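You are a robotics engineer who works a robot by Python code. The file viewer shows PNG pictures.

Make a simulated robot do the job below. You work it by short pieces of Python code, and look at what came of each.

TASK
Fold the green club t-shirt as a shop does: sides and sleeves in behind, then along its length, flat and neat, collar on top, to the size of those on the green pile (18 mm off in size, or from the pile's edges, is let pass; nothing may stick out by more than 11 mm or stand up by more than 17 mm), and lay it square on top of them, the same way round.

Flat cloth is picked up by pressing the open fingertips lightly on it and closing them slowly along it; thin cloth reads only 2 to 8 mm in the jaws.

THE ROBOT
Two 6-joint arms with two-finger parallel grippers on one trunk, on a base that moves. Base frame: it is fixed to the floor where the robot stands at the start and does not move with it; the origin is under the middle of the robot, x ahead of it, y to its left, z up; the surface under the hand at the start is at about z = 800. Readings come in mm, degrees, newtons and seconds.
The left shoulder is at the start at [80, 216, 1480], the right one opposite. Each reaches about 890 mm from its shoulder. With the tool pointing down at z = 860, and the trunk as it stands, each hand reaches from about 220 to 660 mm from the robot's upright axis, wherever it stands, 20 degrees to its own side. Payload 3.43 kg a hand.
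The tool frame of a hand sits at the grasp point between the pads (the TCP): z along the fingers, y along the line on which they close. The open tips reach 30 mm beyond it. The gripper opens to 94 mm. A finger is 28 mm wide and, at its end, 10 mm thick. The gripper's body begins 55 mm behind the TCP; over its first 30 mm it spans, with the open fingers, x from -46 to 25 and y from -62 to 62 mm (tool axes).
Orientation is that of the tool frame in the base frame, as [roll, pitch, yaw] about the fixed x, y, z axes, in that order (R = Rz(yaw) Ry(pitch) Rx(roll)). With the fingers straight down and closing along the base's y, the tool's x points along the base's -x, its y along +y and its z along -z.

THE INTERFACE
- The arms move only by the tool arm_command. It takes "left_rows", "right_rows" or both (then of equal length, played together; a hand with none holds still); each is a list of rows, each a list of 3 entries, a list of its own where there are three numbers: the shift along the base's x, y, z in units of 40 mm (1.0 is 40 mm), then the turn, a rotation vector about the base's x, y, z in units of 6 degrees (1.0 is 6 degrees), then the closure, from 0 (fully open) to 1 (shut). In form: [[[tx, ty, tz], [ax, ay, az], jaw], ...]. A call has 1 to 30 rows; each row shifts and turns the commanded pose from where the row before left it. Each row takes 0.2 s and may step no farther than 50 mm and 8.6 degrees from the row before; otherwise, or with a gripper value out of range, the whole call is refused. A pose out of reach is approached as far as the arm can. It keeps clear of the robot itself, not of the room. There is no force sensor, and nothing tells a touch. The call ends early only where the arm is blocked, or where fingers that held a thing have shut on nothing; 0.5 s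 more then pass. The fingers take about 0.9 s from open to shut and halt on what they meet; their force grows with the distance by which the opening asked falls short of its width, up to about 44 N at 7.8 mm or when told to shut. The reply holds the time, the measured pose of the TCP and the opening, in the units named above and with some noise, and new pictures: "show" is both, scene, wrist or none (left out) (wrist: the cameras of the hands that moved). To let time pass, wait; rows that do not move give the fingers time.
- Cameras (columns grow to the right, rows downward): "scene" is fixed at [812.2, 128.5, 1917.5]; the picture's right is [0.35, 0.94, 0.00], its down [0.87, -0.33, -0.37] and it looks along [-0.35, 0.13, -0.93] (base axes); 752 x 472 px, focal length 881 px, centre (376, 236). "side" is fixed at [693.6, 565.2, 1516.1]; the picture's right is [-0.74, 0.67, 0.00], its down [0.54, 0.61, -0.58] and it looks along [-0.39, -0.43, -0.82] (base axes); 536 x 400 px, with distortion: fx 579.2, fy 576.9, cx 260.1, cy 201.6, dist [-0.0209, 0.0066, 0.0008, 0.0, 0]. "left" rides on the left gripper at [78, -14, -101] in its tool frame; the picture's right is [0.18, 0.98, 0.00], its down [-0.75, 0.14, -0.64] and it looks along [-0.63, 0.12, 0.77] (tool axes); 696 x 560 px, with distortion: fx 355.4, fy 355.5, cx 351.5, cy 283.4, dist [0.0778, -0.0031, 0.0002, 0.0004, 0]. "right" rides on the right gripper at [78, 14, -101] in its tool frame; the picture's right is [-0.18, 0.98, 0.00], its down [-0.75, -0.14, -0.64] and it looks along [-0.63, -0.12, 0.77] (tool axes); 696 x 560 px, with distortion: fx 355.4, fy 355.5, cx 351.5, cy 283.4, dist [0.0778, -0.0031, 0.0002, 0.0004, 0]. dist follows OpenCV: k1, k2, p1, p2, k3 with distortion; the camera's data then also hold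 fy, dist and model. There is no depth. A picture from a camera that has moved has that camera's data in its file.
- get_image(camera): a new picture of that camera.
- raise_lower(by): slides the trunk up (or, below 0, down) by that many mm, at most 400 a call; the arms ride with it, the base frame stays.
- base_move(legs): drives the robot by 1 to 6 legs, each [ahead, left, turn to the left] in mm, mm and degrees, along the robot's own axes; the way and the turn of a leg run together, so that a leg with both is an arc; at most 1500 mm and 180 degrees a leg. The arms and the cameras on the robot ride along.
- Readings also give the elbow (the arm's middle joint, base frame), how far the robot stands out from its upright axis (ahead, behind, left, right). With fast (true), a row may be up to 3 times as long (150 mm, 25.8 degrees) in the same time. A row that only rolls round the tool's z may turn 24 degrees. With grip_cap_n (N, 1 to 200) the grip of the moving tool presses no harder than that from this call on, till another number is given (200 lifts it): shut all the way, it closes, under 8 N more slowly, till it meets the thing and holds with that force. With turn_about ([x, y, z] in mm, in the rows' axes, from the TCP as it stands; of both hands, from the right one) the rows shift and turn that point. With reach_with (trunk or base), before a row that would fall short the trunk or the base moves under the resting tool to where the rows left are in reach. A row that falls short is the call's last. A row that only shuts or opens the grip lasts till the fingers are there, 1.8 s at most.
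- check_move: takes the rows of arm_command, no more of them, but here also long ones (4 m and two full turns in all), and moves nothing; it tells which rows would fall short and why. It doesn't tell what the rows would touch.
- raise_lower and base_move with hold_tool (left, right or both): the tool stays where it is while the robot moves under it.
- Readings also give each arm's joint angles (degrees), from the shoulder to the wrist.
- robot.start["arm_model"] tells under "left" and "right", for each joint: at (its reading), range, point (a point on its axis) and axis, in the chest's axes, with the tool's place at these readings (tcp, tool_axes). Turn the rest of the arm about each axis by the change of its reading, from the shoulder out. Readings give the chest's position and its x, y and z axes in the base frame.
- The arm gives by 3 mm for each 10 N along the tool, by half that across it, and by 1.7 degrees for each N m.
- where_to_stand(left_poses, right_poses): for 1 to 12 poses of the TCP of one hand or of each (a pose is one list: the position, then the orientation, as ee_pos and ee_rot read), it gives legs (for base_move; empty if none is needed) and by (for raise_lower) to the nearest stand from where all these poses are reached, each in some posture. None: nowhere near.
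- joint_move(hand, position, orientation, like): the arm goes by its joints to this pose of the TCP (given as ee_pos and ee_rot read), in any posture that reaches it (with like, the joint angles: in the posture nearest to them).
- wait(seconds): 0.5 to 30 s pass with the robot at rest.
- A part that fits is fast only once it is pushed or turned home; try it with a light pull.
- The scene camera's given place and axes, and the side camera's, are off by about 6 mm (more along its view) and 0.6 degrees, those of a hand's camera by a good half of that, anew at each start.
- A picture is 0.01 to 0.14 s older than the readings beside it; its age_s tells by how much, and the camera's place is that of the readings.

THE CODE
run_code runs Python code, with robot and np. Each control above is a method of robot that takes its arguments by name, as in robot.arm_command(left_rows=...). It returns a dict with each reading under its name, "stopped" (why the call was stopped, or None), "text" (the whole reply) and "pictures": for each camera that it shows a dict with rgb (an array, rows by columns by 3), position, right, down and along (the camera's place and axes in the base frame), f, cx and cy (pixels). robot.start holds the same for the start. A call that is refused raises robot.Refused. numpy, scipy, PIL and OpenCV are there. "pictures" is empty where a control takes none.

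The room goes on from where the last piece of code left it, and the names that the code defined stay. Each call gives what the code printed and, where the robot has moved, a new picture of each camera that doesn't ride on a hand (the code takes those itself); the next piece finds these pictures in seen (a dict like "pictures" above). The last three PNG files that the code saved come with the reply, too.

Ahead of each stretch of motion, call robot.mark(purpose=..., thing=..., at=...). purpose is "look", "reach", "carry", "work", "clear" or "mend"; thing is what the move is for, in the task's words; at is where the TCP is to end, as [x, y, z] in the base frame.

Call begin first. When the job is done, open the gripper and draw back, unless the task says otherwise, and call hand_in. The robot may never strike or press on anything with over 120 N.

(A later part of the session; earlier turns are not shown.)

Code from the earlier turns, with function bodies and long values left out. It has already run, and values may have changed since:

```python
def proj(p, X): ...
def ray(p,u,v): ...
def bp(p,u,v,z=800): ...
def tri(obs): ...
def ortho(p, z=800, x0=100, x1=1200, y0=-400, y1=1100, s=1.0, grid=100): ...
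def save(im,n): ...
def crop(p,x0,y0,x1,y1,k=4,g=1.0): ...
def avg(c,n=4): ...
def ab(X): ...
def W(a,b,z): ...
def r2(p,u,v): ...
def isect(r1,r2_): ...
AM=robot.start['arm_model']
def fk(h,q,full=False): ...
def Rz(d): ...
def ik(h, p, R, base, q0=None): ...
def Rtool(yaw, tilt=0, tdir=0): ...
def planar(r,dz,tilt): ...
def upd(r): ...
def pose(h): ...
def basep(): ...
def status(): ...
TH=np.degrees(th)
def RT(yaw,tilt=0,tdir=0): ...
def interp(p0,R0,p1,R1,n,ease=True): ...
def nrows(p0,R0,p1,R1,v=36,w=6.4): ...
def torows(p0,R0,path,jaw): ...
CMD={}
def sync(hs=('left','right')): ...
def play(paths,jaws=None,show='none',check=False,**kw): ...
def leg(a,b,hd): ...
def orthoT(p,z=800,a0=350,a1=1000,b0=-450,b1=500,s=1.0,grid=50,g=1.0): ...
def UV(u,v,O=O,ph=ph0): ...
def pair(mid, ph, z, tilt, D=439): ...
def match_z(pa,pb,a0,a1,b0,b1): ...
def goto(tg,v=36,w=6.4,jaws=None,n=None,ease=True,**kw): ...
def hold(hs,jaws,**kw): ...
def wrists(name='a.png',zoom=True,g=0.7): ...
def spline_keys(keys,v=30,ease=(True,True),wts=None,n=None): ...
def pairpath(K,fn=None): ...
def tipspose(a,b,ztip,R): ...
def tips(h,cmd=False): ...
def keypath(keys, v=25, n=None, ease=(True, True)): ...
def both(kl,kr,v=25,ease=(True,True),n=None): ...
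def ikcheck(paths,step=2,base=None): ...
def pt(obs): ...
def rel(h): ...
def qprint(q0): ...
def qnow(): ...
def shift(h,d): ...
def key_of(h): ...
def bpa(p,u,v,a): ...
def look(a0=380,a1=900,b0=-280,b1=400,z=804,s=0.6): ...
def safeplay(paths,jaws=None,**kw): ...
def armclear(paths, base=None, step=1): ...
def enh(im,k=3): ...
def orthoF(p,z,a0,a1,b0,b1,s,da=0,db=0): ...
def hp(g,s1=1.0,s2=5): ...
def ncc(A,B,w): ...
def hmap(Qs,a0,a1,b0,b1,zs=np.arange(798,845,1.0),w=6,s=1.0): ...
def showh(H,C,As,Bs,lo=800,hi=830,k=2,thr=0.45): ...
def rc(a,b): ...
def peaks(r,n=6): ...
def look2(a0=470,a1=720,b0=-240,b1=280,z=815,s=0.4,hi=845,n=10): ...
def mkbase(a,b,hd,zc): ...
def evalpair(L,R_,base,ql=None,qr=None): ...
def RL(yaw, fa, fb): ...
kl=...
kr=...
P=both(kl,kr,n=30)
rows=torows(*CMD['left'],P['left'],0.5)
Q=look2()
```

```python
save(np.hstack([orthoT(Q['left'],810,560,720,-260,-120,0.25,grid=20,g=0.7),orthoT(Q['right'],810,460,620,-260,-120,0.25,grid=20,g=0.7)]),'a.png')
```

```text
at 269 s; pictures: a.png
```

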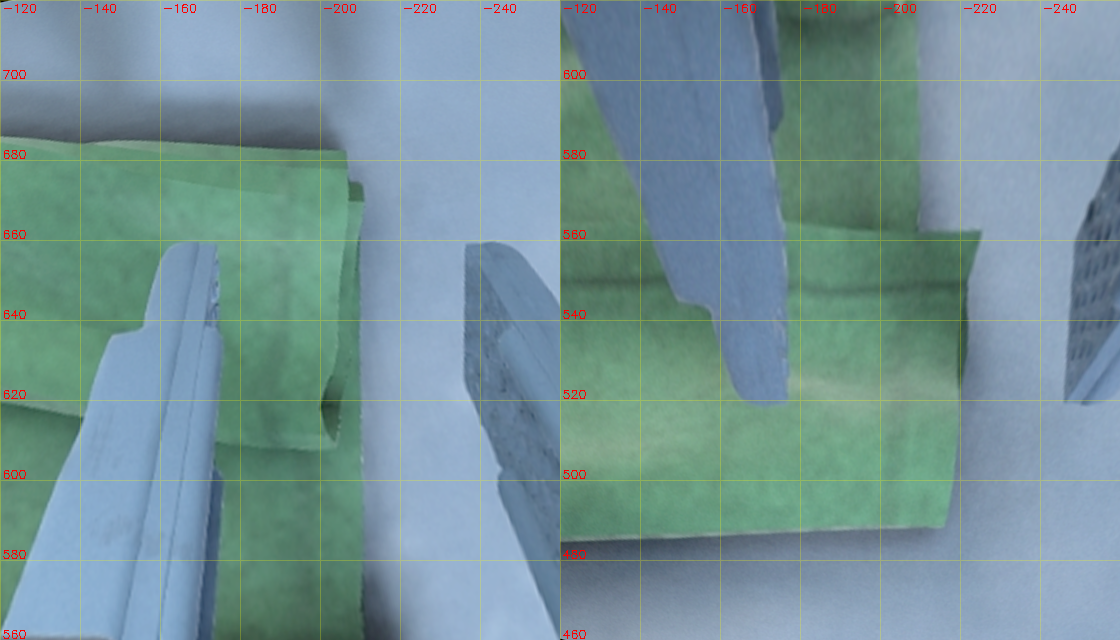

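```python
def KL(a,b,z,yaw,fa,fb): return tipspose(a,b,z,RL(yaw,fa,fb))
def lpath(keys,v=25,n=None,ease=(True,True)):
    K=spline_keys(np.array(keys,float),v=v,wts=[1,1,1,3,3,3],n=n,ease=ease); return [KL(*k) for k in K]
def lboth(kl,kr,v=25,n=None,ease=(True,True)):
    K=spline_keys(np.hstack([np.array(kl,float),np.array(kr,float)]),v=v,ease=ease,wts=np.array([1,1,1,3,3,3]*2)*0.72,n=n)
    print('n',len(K),'dist',np.round(np.linalg.norm(K[:,:3]-K[:,6:9],axis=1)))
    return {'left':[KL(*k[:6]) for k in K],'right':[KL(*k[6:]) for k in K]}
kl=[[662,-200,844,-180,2,0],[660,-205,822,-180,2.5,1],[659,-206,801.6,-180,3,2]]
kr=[[510,-207,844,0,13,0],[508.5,-212,823,0,10,3],[508,-213,803.2,0,8,4]]
P=lboth(kl,kr,v=13); ikcheck(P,1); print(armclear(P))
safeplay(P,{'left':0.5,'right':0.49}); print(tips('left'),tips('right'))
Qw=wrists('b.png')
j=[0.65,0.8,0.93,1]
hold(['left','right'],{'left':j,'right':j}); status()
Qw=wrists('c.png')
```

```text
n 6 dist [152. 152. 152. 151. 151. 151.]
left maxerr 0.0 qmin [ -44.7   51.6    0.    19.9   -3.6  -90.1 -136.7] qmax [ -43.5   57.9    0.    39.9   -1.5  -77.1 -134.7]
right maxerr 0.0 qmin [   1.6  -10.7    0.   124.7    1.  -108.8   -3.5] qmax [   5.4  -10.1    0.   132.     4.9 -106.9   -1.1]
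[141 141 140 138 137 136]
left err [0.1 0.5 1.9]
right err [ 0.1 -0.2  1.3]
[ 659.1 -205.6  803.5] [ 508.2 -213.2  804.5]
left err [ 0.  -0.5  2.9]
right err [ 0.1 -0.6  2.9]
STOPPED stopped in row 3 (right hand): the held thing left the tool; the commanded pose is now the measured one
t: 273.6
left_ee_pos: [686.3, 65.4, 834.4]
left_ee_rot: [-177.9, -3.2, 23.0]
left_opening: 11.4
left_joint angles: [-45.1, 58.6, 0.0, 19.2, -3.8, -77.0, -134.2]
left_elbow: [398.0, 167.0, 1143.0]
right_ee_pos: [548.1, -2.0, 835.7]
right_ee_rot: [175.9, 8.2, -157.3]
right_opening: 7.0
right_joint angles: [6.3, -10.1, 0.0, 125.3, 5.2, -107.3, -4.3]
right_elbow: [236.0, -114.0, 937.0]
left joints allow a turn about the tool's z of: [30.0, -300.0]
right joints allow a turn about the tool's z of: [170.0, -160.0]
trunk travel left (down, up): [-632.0, 208.0]
robot x, y, heading: [105.0, 57.1, 23.1]
stands out: [640.0, 410.0, 380.0, 380.0]
chest position: [104.5, 60.6, 1299.7]
chest axes: [[0.9199, 0.3921, -0.0001], [-0.3921, 0.9199, 0.0002], [0.0002, -0.0002, 1.0]]
stopped in row 3 (right hand): the held thing left the tool; the commanded pose is now the measured one
left ab [ 657.4 -207.5  834.4] z-axis(ab) [0.06, 0.04, -1.0] open 11.4 q [-45.1, 58.6, 0.0, 19.2, -3.8, -77.0, -134.2]
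right ab [ 503.9 -215.6  835.7] z-axis(ab) [0.14, 0.07, -0.99] open 7.0 q [6.3, -10.1, 0.0, 125.3, 5.2, -107.3, -4.3]
base ab [ 119.    11.6 1299.7] hd 23.1 t 273.6 stopped stopped in row 3 (right hand): the held thing left the tool; the commanded pose is now the measured one
at 274 s; pictures: scene, side, b.png, c.png
```

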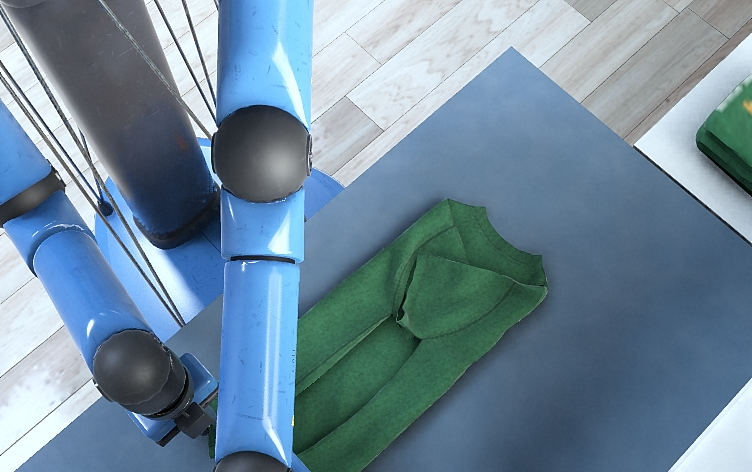

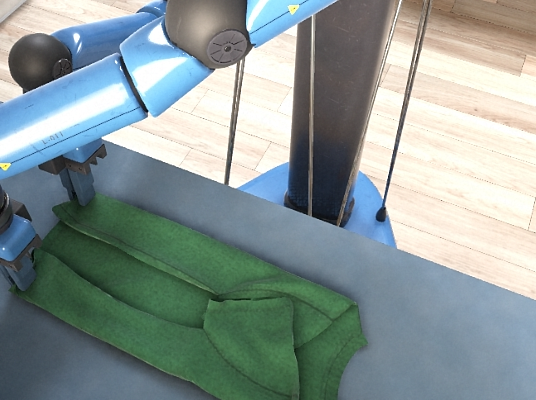

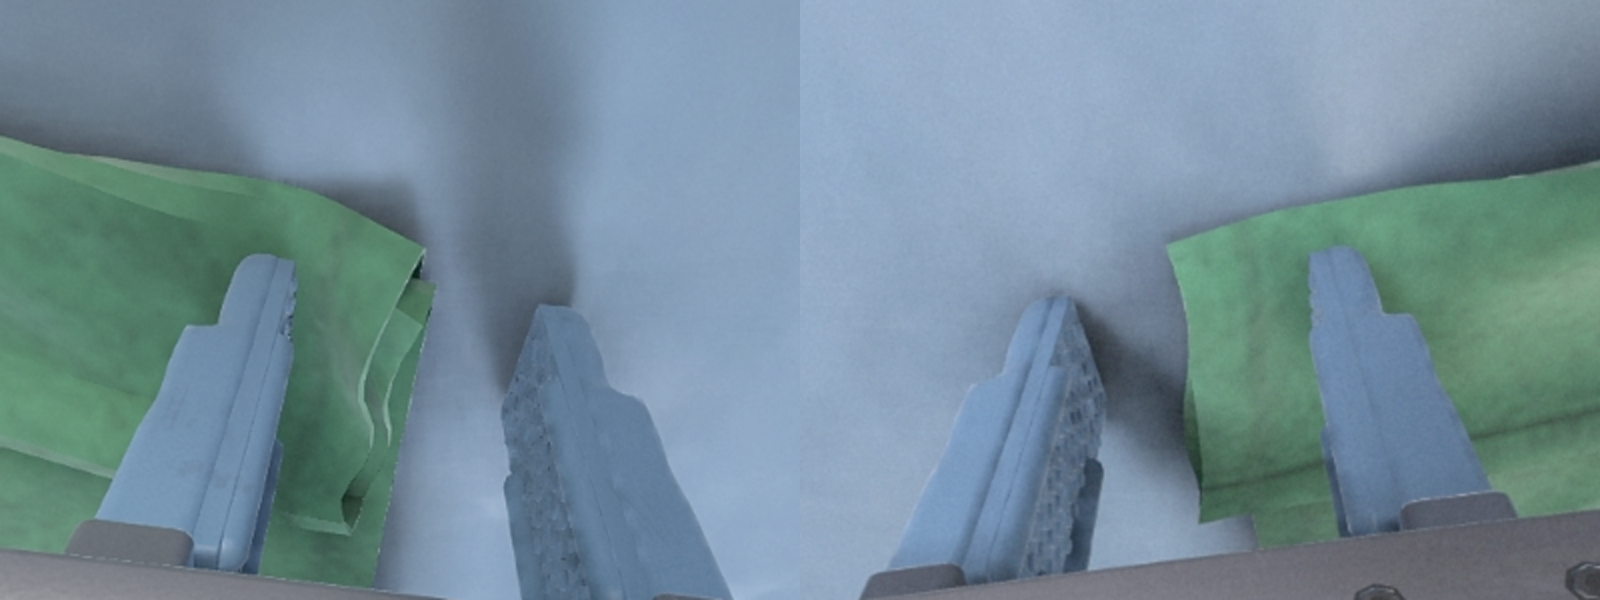

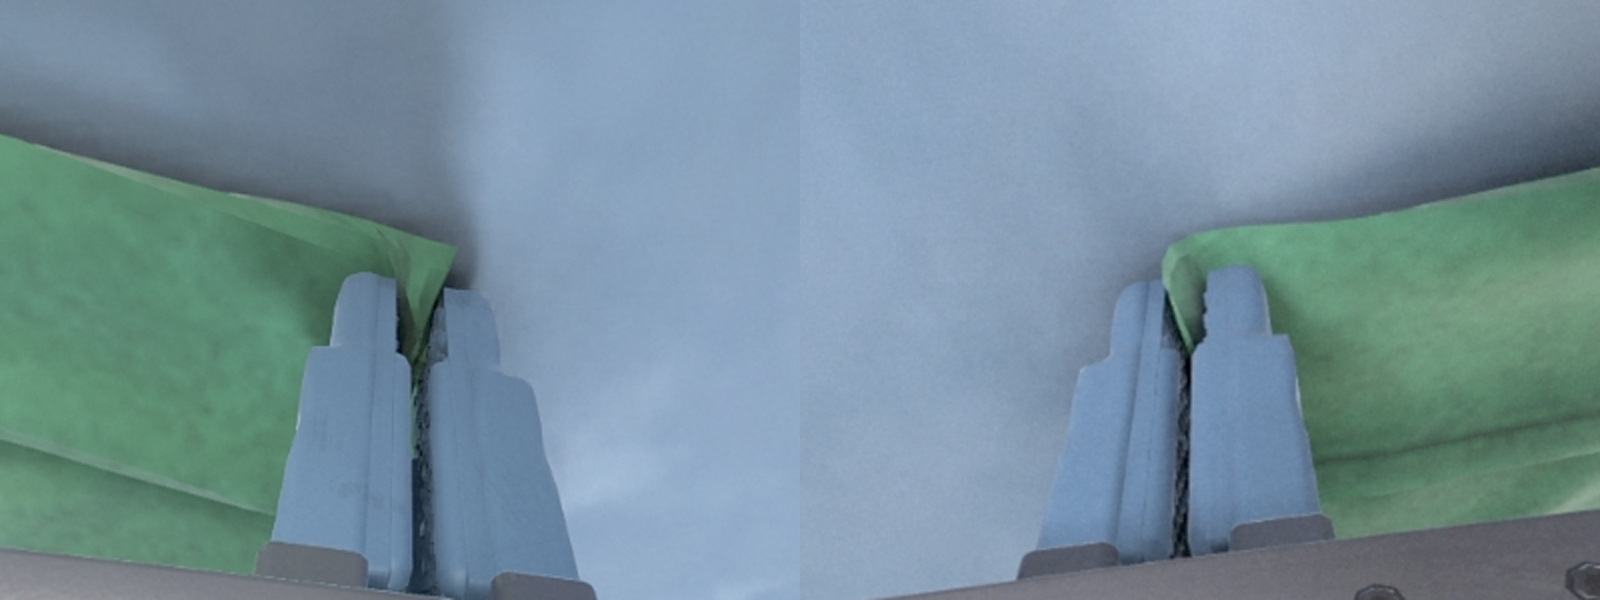

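```python
sync()
hold(['left','right'],{'left':[1],'right':[1]}); status()
Q=look2()
Qw=wrists('c.png')
```

```text
left err [0.1 0.5 1. ]
right err [-0.3  0.8  0.3]
left ab [ 657.5 -207.   835.4] z-axis(ab) [0.06, 0.04, -1.0] open 3.4 q [-45.1, 59.3, 0.0, 17.8, -4.0, -76.4, -134.0]
right ab [ 503.6 -214.9  836. ] z-axis(ab) [0.14, 0.07, -0.99] open 3.4 q [6.3, -10.2, 0.0, 125.3, 5.1, -107.2, -4.3]
base ab [ 119.    11.7 1299.9] hd 23.1 t 274.9 stopped None
at 275 s; pictures: scene, side, a.png, b.png, c.png
```

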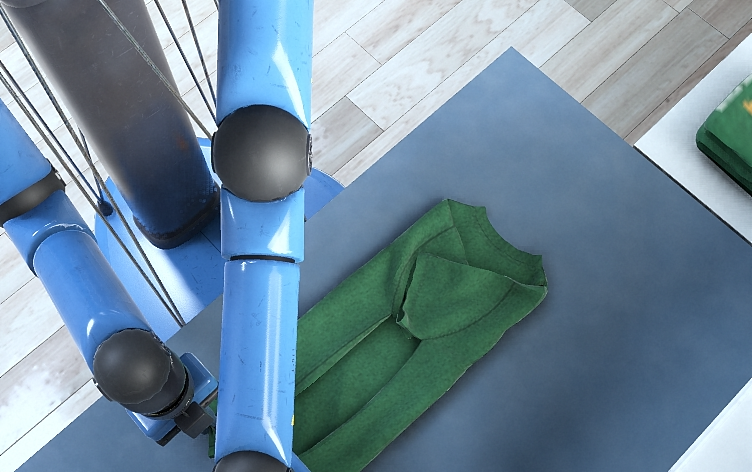

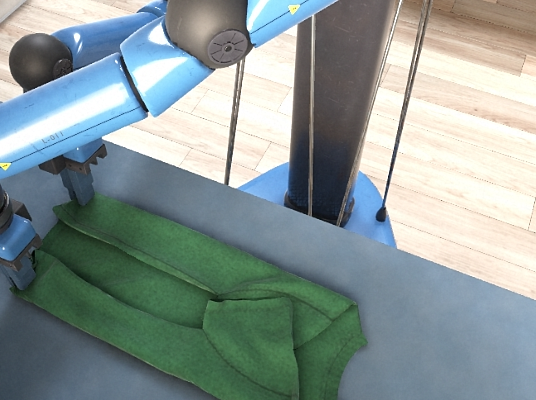

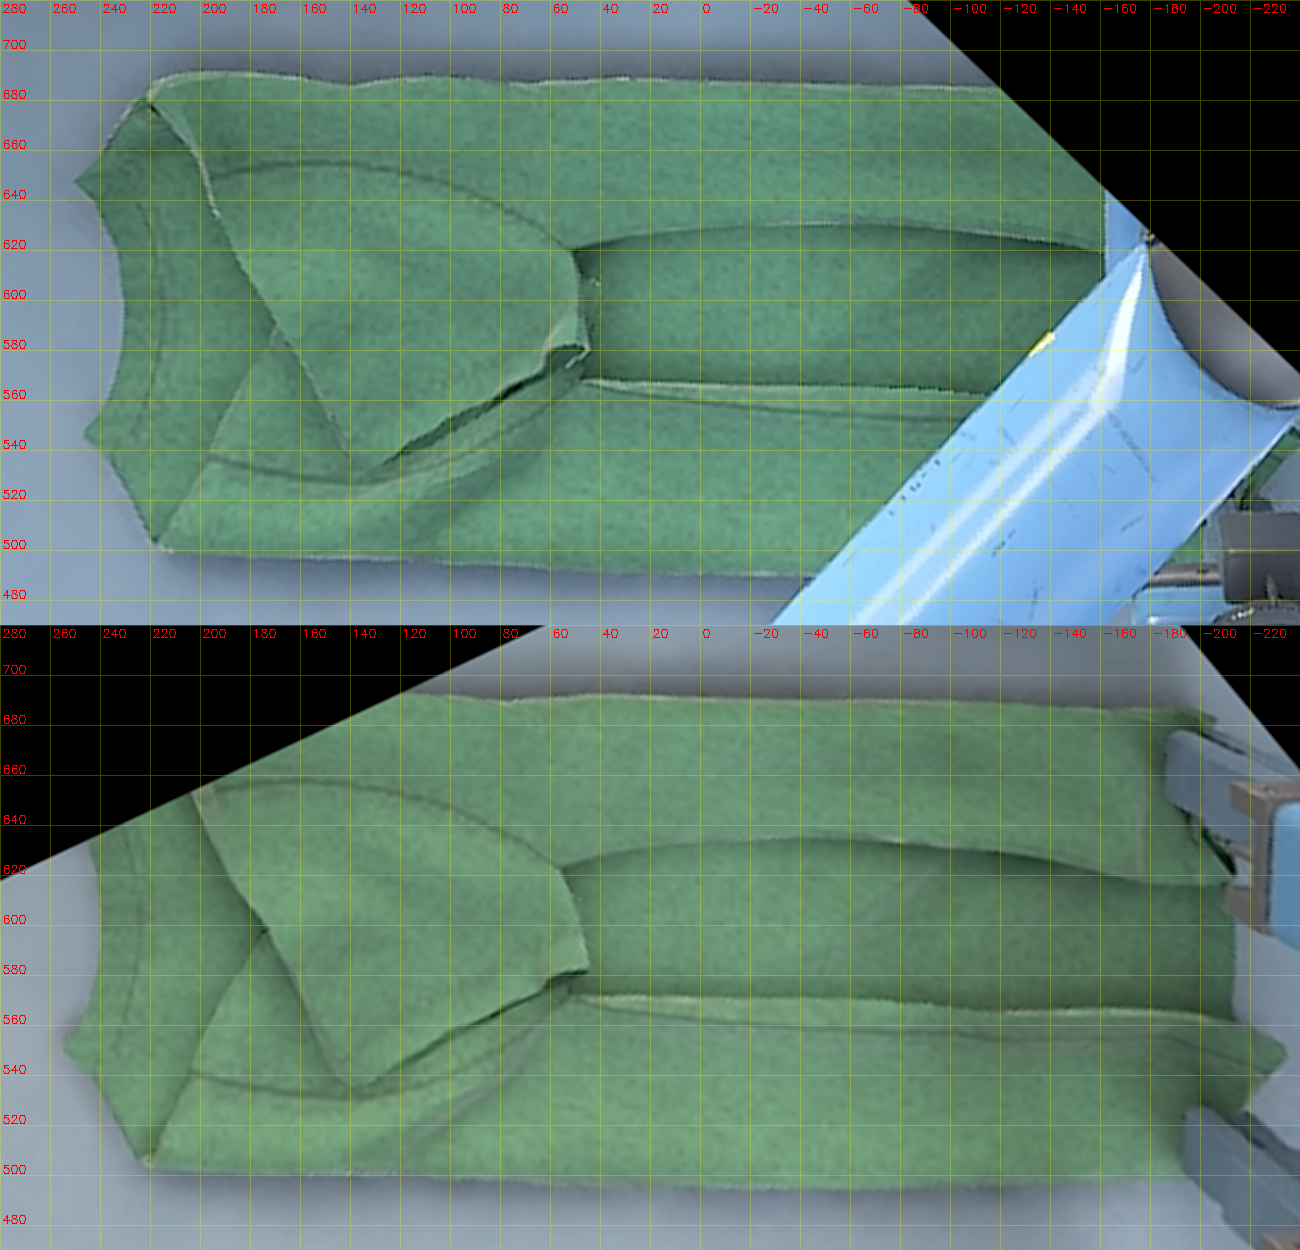

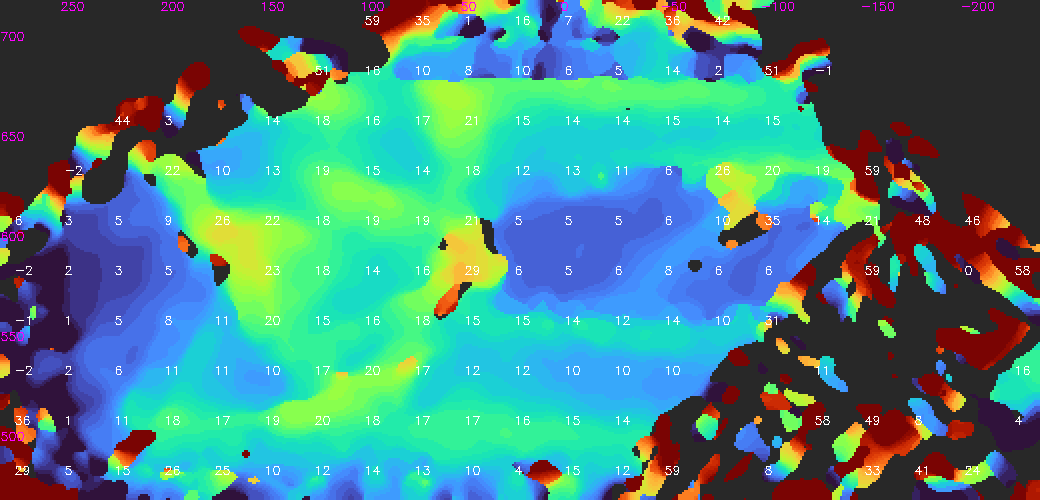

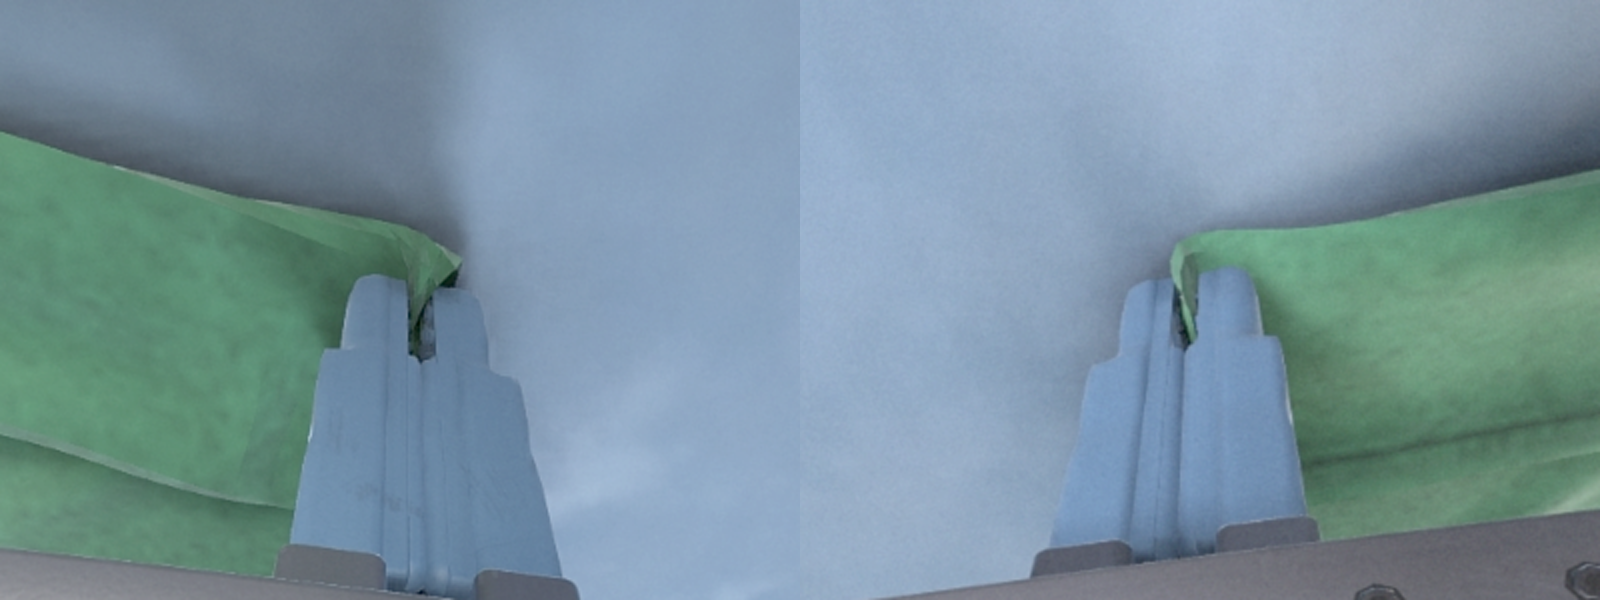

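```python
kl=[[659,-206,805,-180,3.5,2],[660,-196,822,-180,3,2],[661,-160,856,-180,3,2]]
kr=[[508,-213,806,0,8,4],[507,-203,823,0,11,4],[507,-167,856,0,19,4]]
P=lboth(kl,kr,v=14); ikcheck(P,1); print(armclear(P))
robot.mark(purpose='work',thing='green club t-shirt: fold along its length, hem to collar',at=[float(x) for x in W(668,190,855)])
safeplay(P)
upd(robot.raise_lower(by=85)); sync(); status(); print(tips('left'),tips('right'))
Q=look(420,800,-280,320,808,0.5)
```

```text
n 8 dist [152. 153. 153. 154. 154. 154. 154. 154.]
left maxerr 0.0 qmin [ -44.7   44.6    0.    27.7   -3.8  -99.7 -139.3] qmax [ -41.4   54.7    0.    56.1   -3.5  -81.5 -134.9]
right maxerr 0.0 qmin [  -5.   -14.8    0.   125.9    2.3 -107.4   -3.1] qmax [   5.1  -10.2    0.   136.9    4.9 -102.8    6. ]
[135 138 142 145 147 149 150 150]
left err [ 0.4  0.7 -1. ]
right err [ 0.1  0.2 -1. ]
left ab [ 659.7 -159.9  969.7] z-axis(ab) [0.06, 0.04, -1.0] open 3.2 q [-41.7, 44.7, 0.0, 55.8, -3.7, -99.4, -139.0]
right ab [ 497.4 -168.2  967.7] z-axis(ab) [0.32, 0.07, -0.94] open 3.4 q [-4.2, -15.0, 0.0, 136.9, 2.7, -102.7, 5.2]
base ab [ 119.    11.6 1384.6] hd 23.1 t 278.6 stopped None
[ 661.4 -158.8  939.8] [ 507.1 -166.1  939.4]
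at 279 s; pictures: scene, side, a.png, b.png, c.png
```

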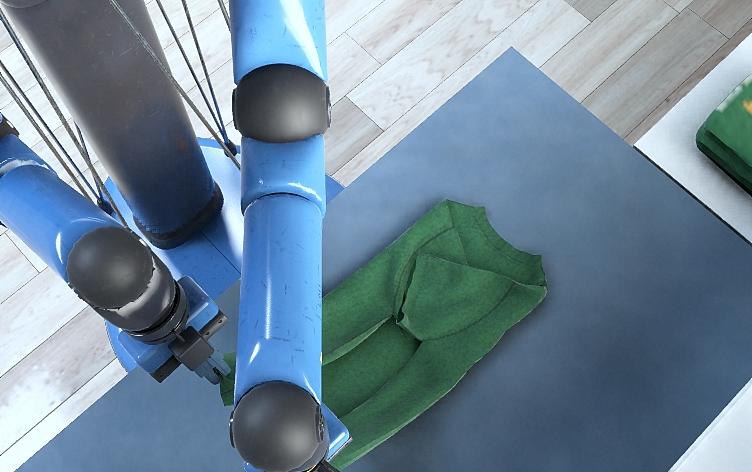

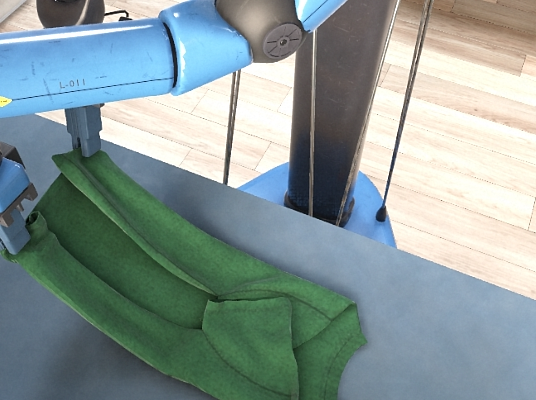

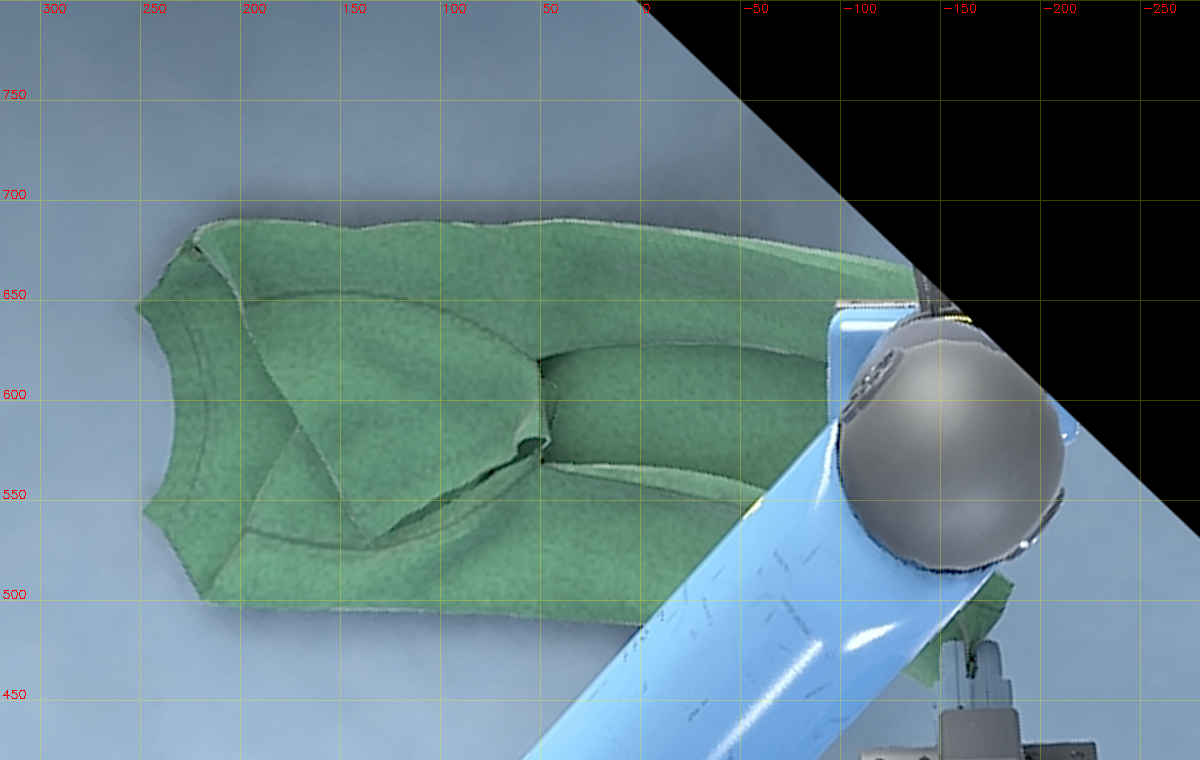

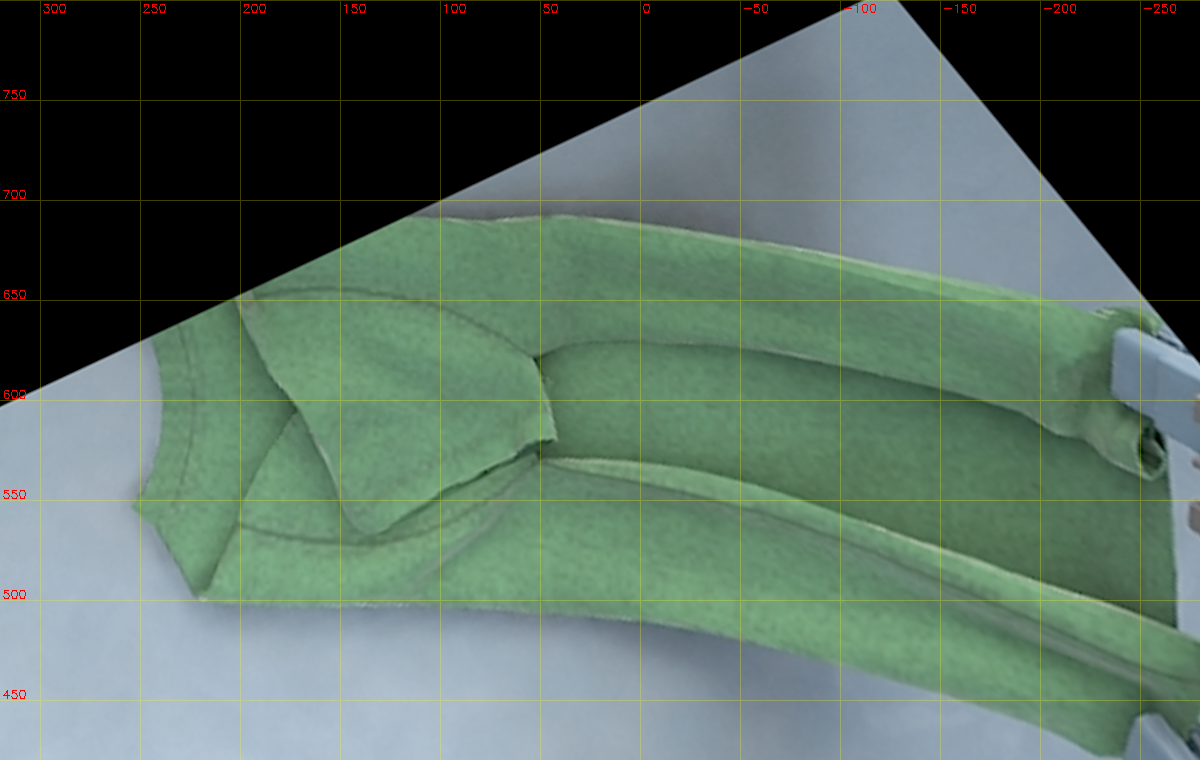

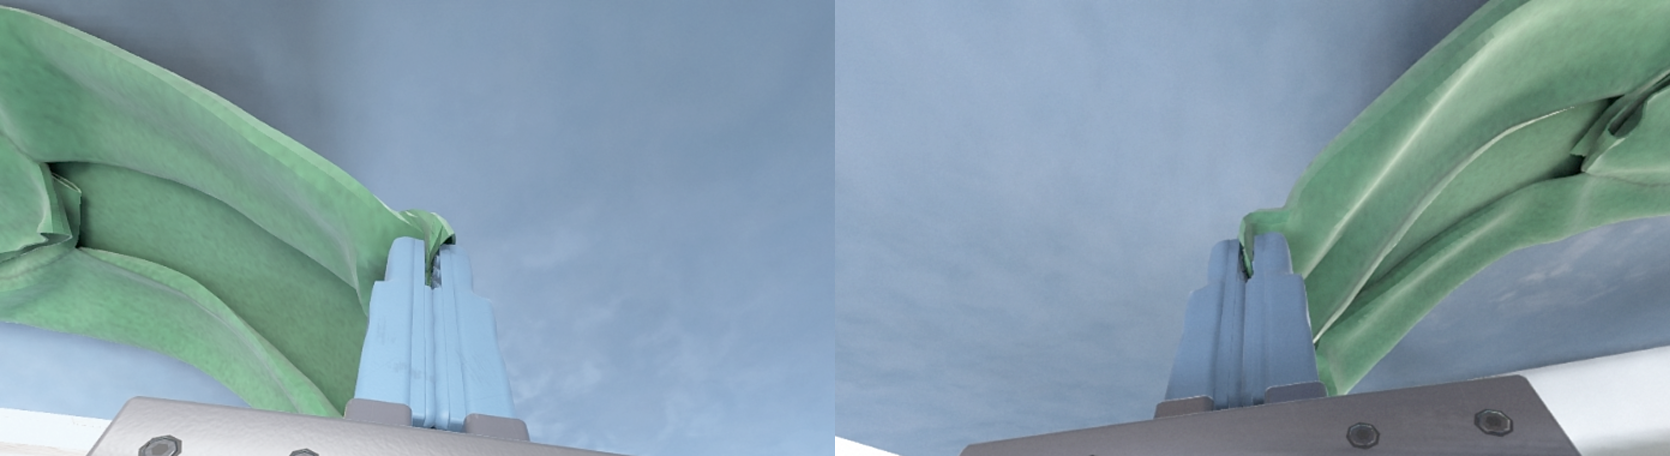

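```python
L=leg(119,330,TH); print(L)
upd(robot.base_move(legs=[L])); sync(); status(); print(tips('left'),tips('right'))
Q=look(420,800,-200,400,808,0.5)
```

```text
[0.43330229285333904, 318.38267924564934, -0.14000000000000057]
left ab [659.5 148.  970. ] z-axis(ab) [0.05, 0.03, -1.0] open 3.2 q [-41.6, 44.9, 0.0, 55.5, -3.3, -99.5, -139.0]
right ab [496.7 142.1 967.7] z-axis(ab) [0.32, 0.07, -0.94] open 3.4 q [-4.1, -15.0, 0.0, 137.0, 2.8, -102.8, 5.1]
base ab [ 117.5  332.9 1384.6] hd 22.7 t 281.4 stopped None
[661.  149.  940.1] [506.4 144.2 939.4]
at 282 s; pictures: scene, side, a.png, b.png, c.png
```

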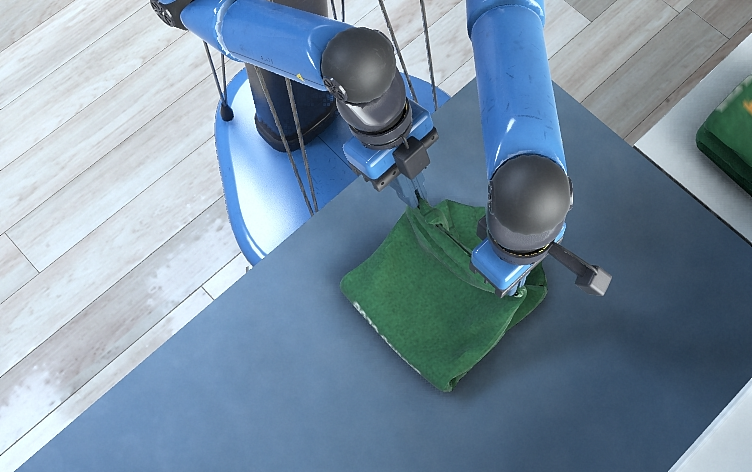

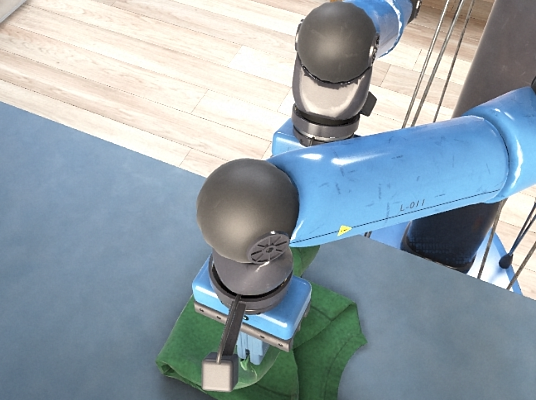

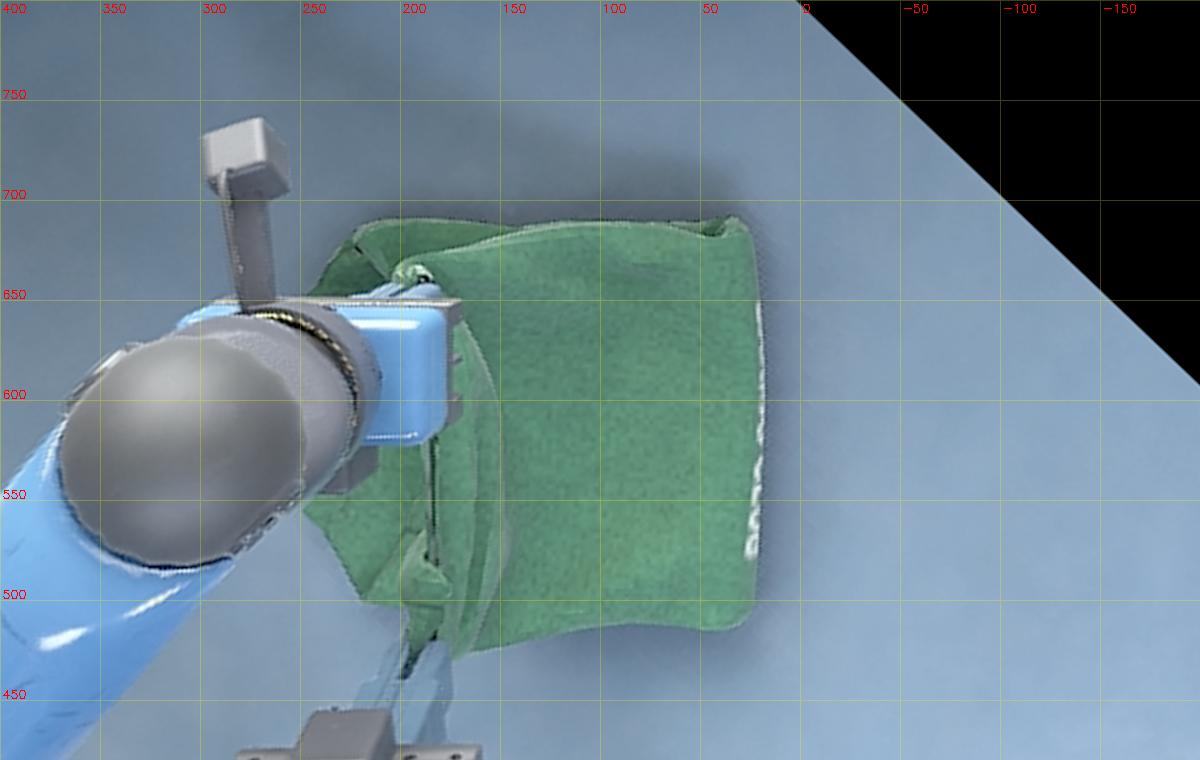

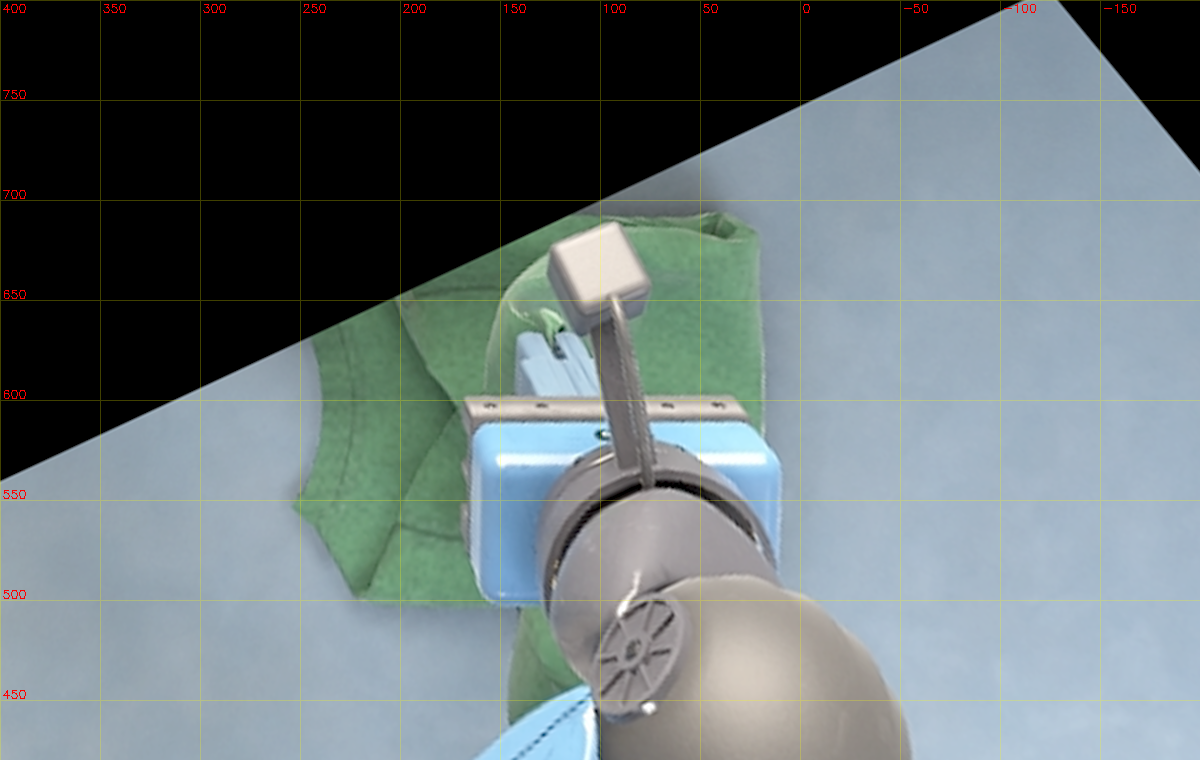

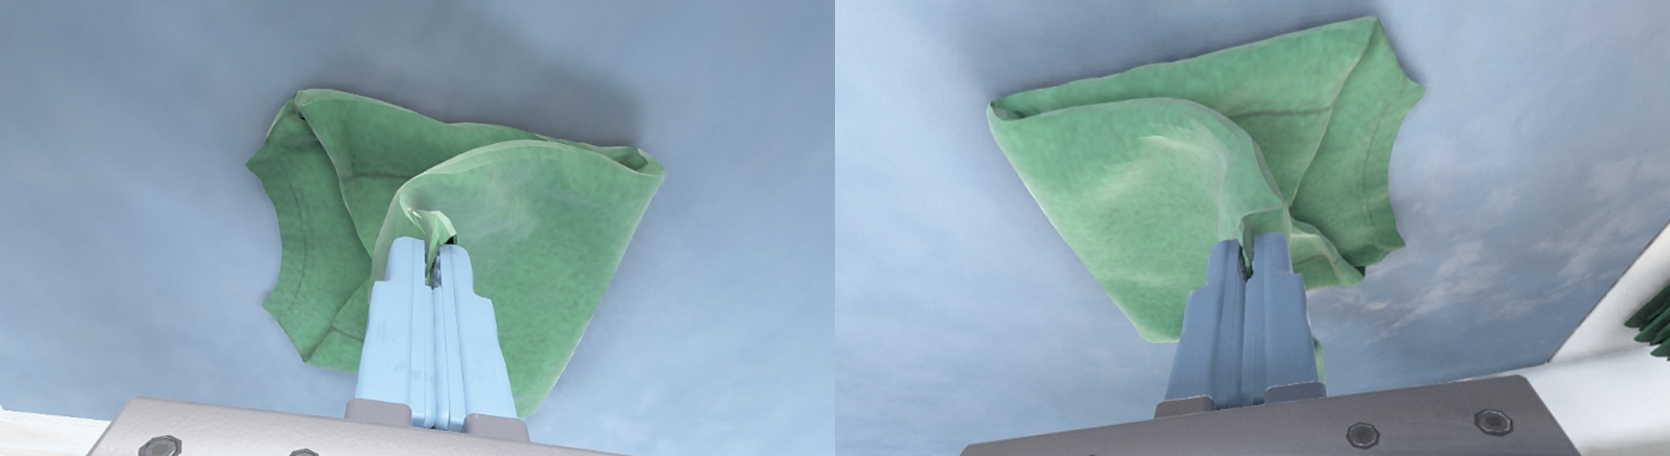

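```python
kl=[[661,149,940,-180.3,3,2],[666,180,886,-180.5,2,-2],[670,201,840,-181,0,-5],[671,206,828,-181,0,-6]]
kr=[[506.4,144.2,939.4,-0.3,19,4],[513,178,885,-0.5,17,3],[519,201,838,-1,14,1],[521,207,826,-1,13,0]]
P=lboth(kl,kr,v=16); ikcheck(P,1); print(armclear(P))
safeplay(P); status()
Q=look(420,800,-100,400,815,0.42)
```

```text
n 11 dist [155. 154. 154. 154. 153. 153. 152. 152. 151. 150. 150.]
left maxerr 0.0 qmin [ -41.6   38.9    0.    46.1   -3.2  -97.6 -147.7] qmax [ -33.6   45.8    0.    54.1    5.   -81.7 -138.9]
right maxerr 0.0 qmin [ -18.6  -15.     0.   113.4   -4.1 -101.9    4.8] qmax [ -3.7 -10.8   0.  135.8   2.8 -90.2  18.9]
[152 152 151 151 150 149 148 146 143 140 138]
left err [-0.2  2.3  0.5]
right err [-0.6  2.3  0.7]
left ab [670.8 211.5 858.3] z-axis(ab) [-0.0, -0.11, -0.99] open 3.2 q [-33.4, 37.1, 0.0, 49.4, 5.1, -83.2, -147.5]
right ab [513.6 209.3 855.9] z-axis(ab) [0.22, -0.0, -0.97] open 3.4 q [-19.8, -11.2, 0.0, 113.9, -4.4, -90.5, 19.6]
base ab [ 117.5  332.9 1384.6] hd 22.7 t 284.7 stopped None
at 289 s; pictures: scene, side, a.png, b.png, c.png
```

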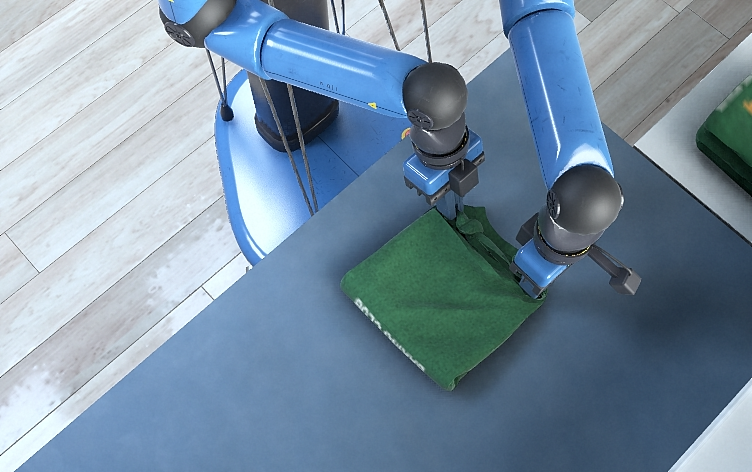

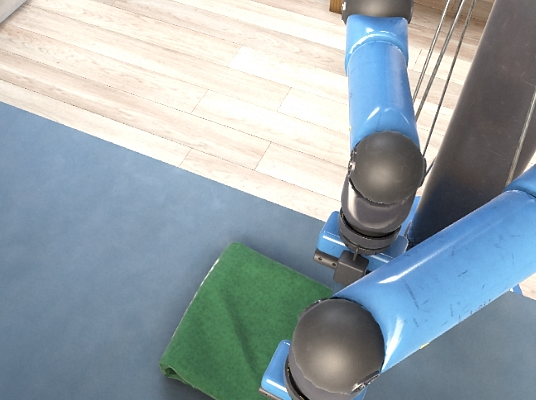

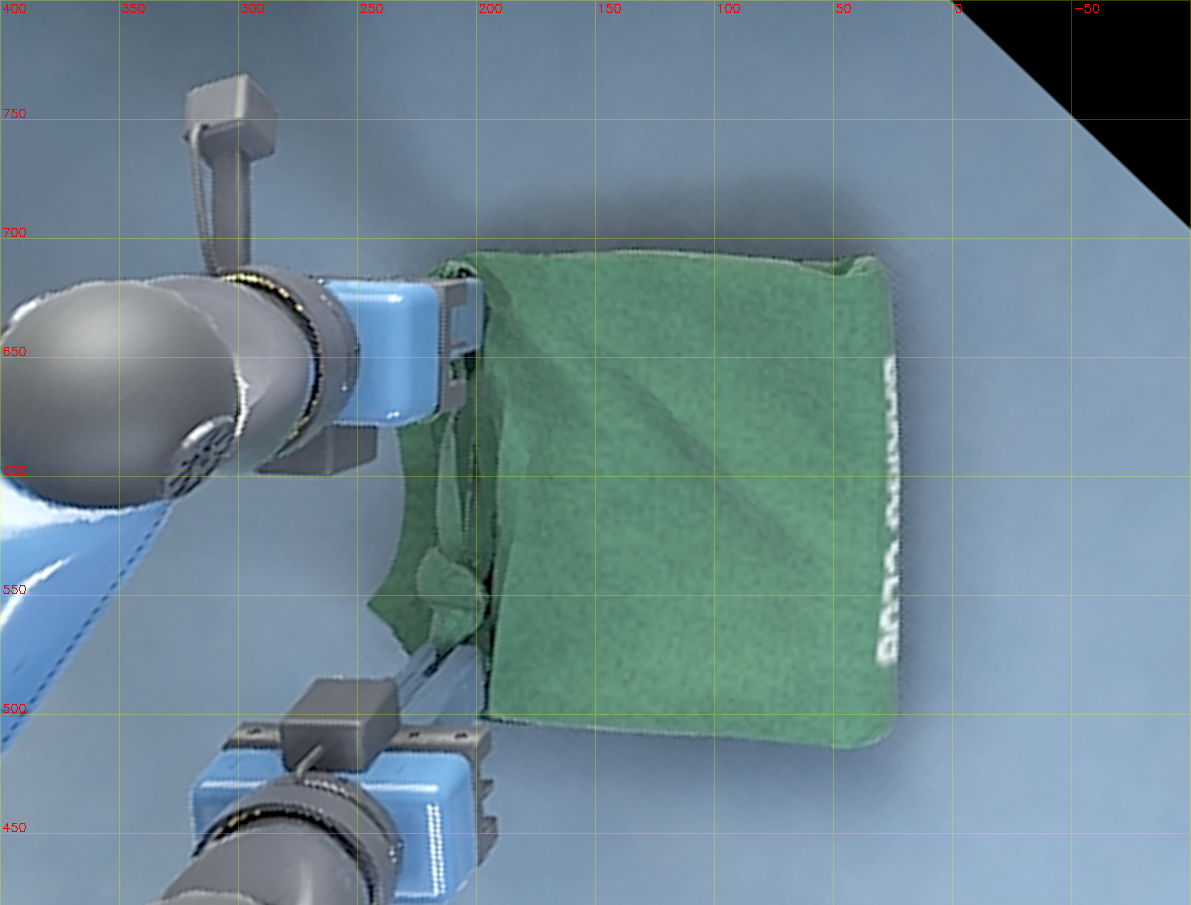

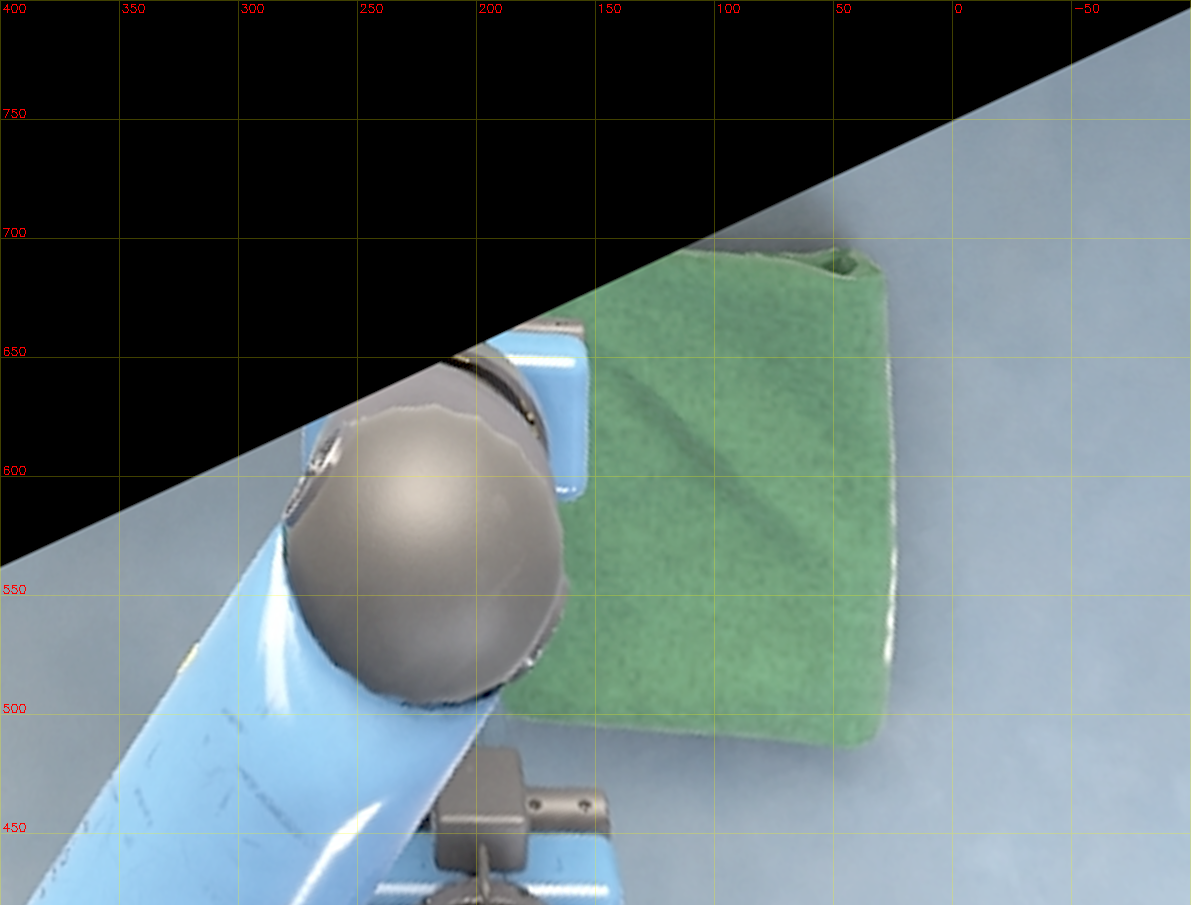

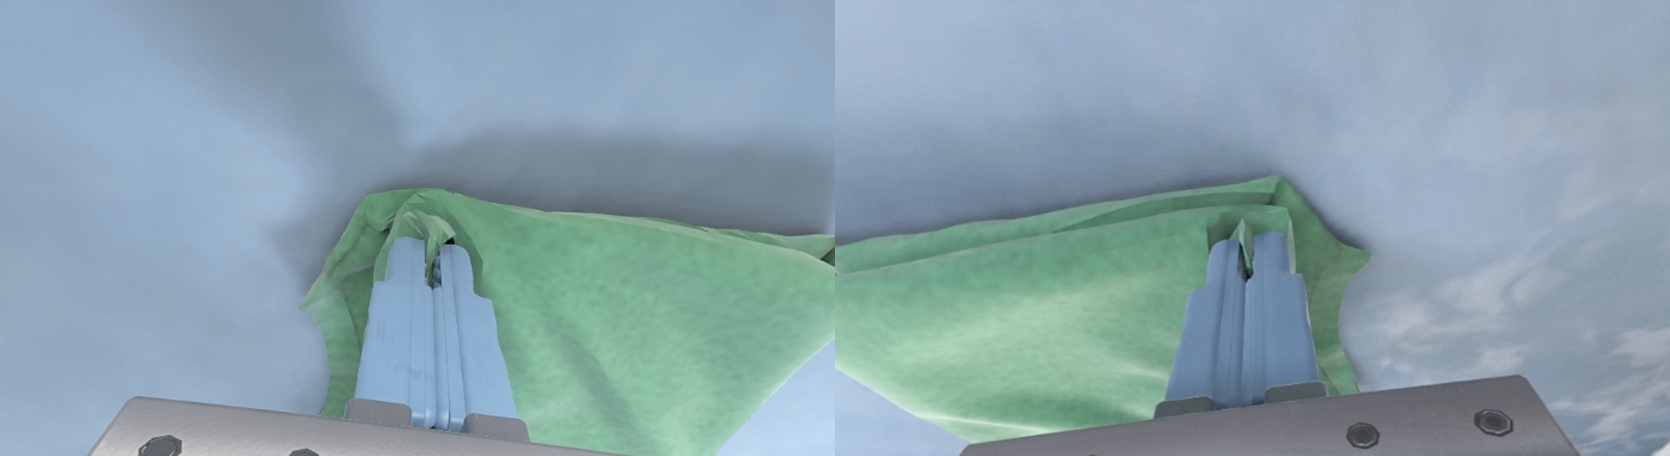

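```python
found=[]
def scan(o,name,d=0):
    if isinstance(o,dict):
        if 'rgb' in o and 'position' in o:
            uv,z=proj(o,np.array([W(790,635,858),W(900,635,858)])); H,Wd=o['rgb'].shape[:2]
            if (z>0).all() and (uv[:,0]>0).all() and (uv[:,0]<Wd).all() and (uv[:,1]>0).all() and (uv[:,1]<H).all(): found.append((name,o,np.round(ab(o['position'])),np.round(uv[0])))
        elif d<3:
            for k,v in list(o.items()): scan(v,name+'.'+str(k),d+1)
for k,v in list(globals().items()):
    if not k.startswith('_') and k!='found': scan(v,k)
scan(robot.start,'start')
for f in found: print(f[0],f[2],f[3])
save(crop(Q['scene'],640,40,752,230,5,0.65),'a.png')
```

```text
P1.left [ 387.  413. 1114.] [460. 411.]
P3.right [ 712. -255. 1135.] [443. 518.]
at 289 s; pictures: a.png
```

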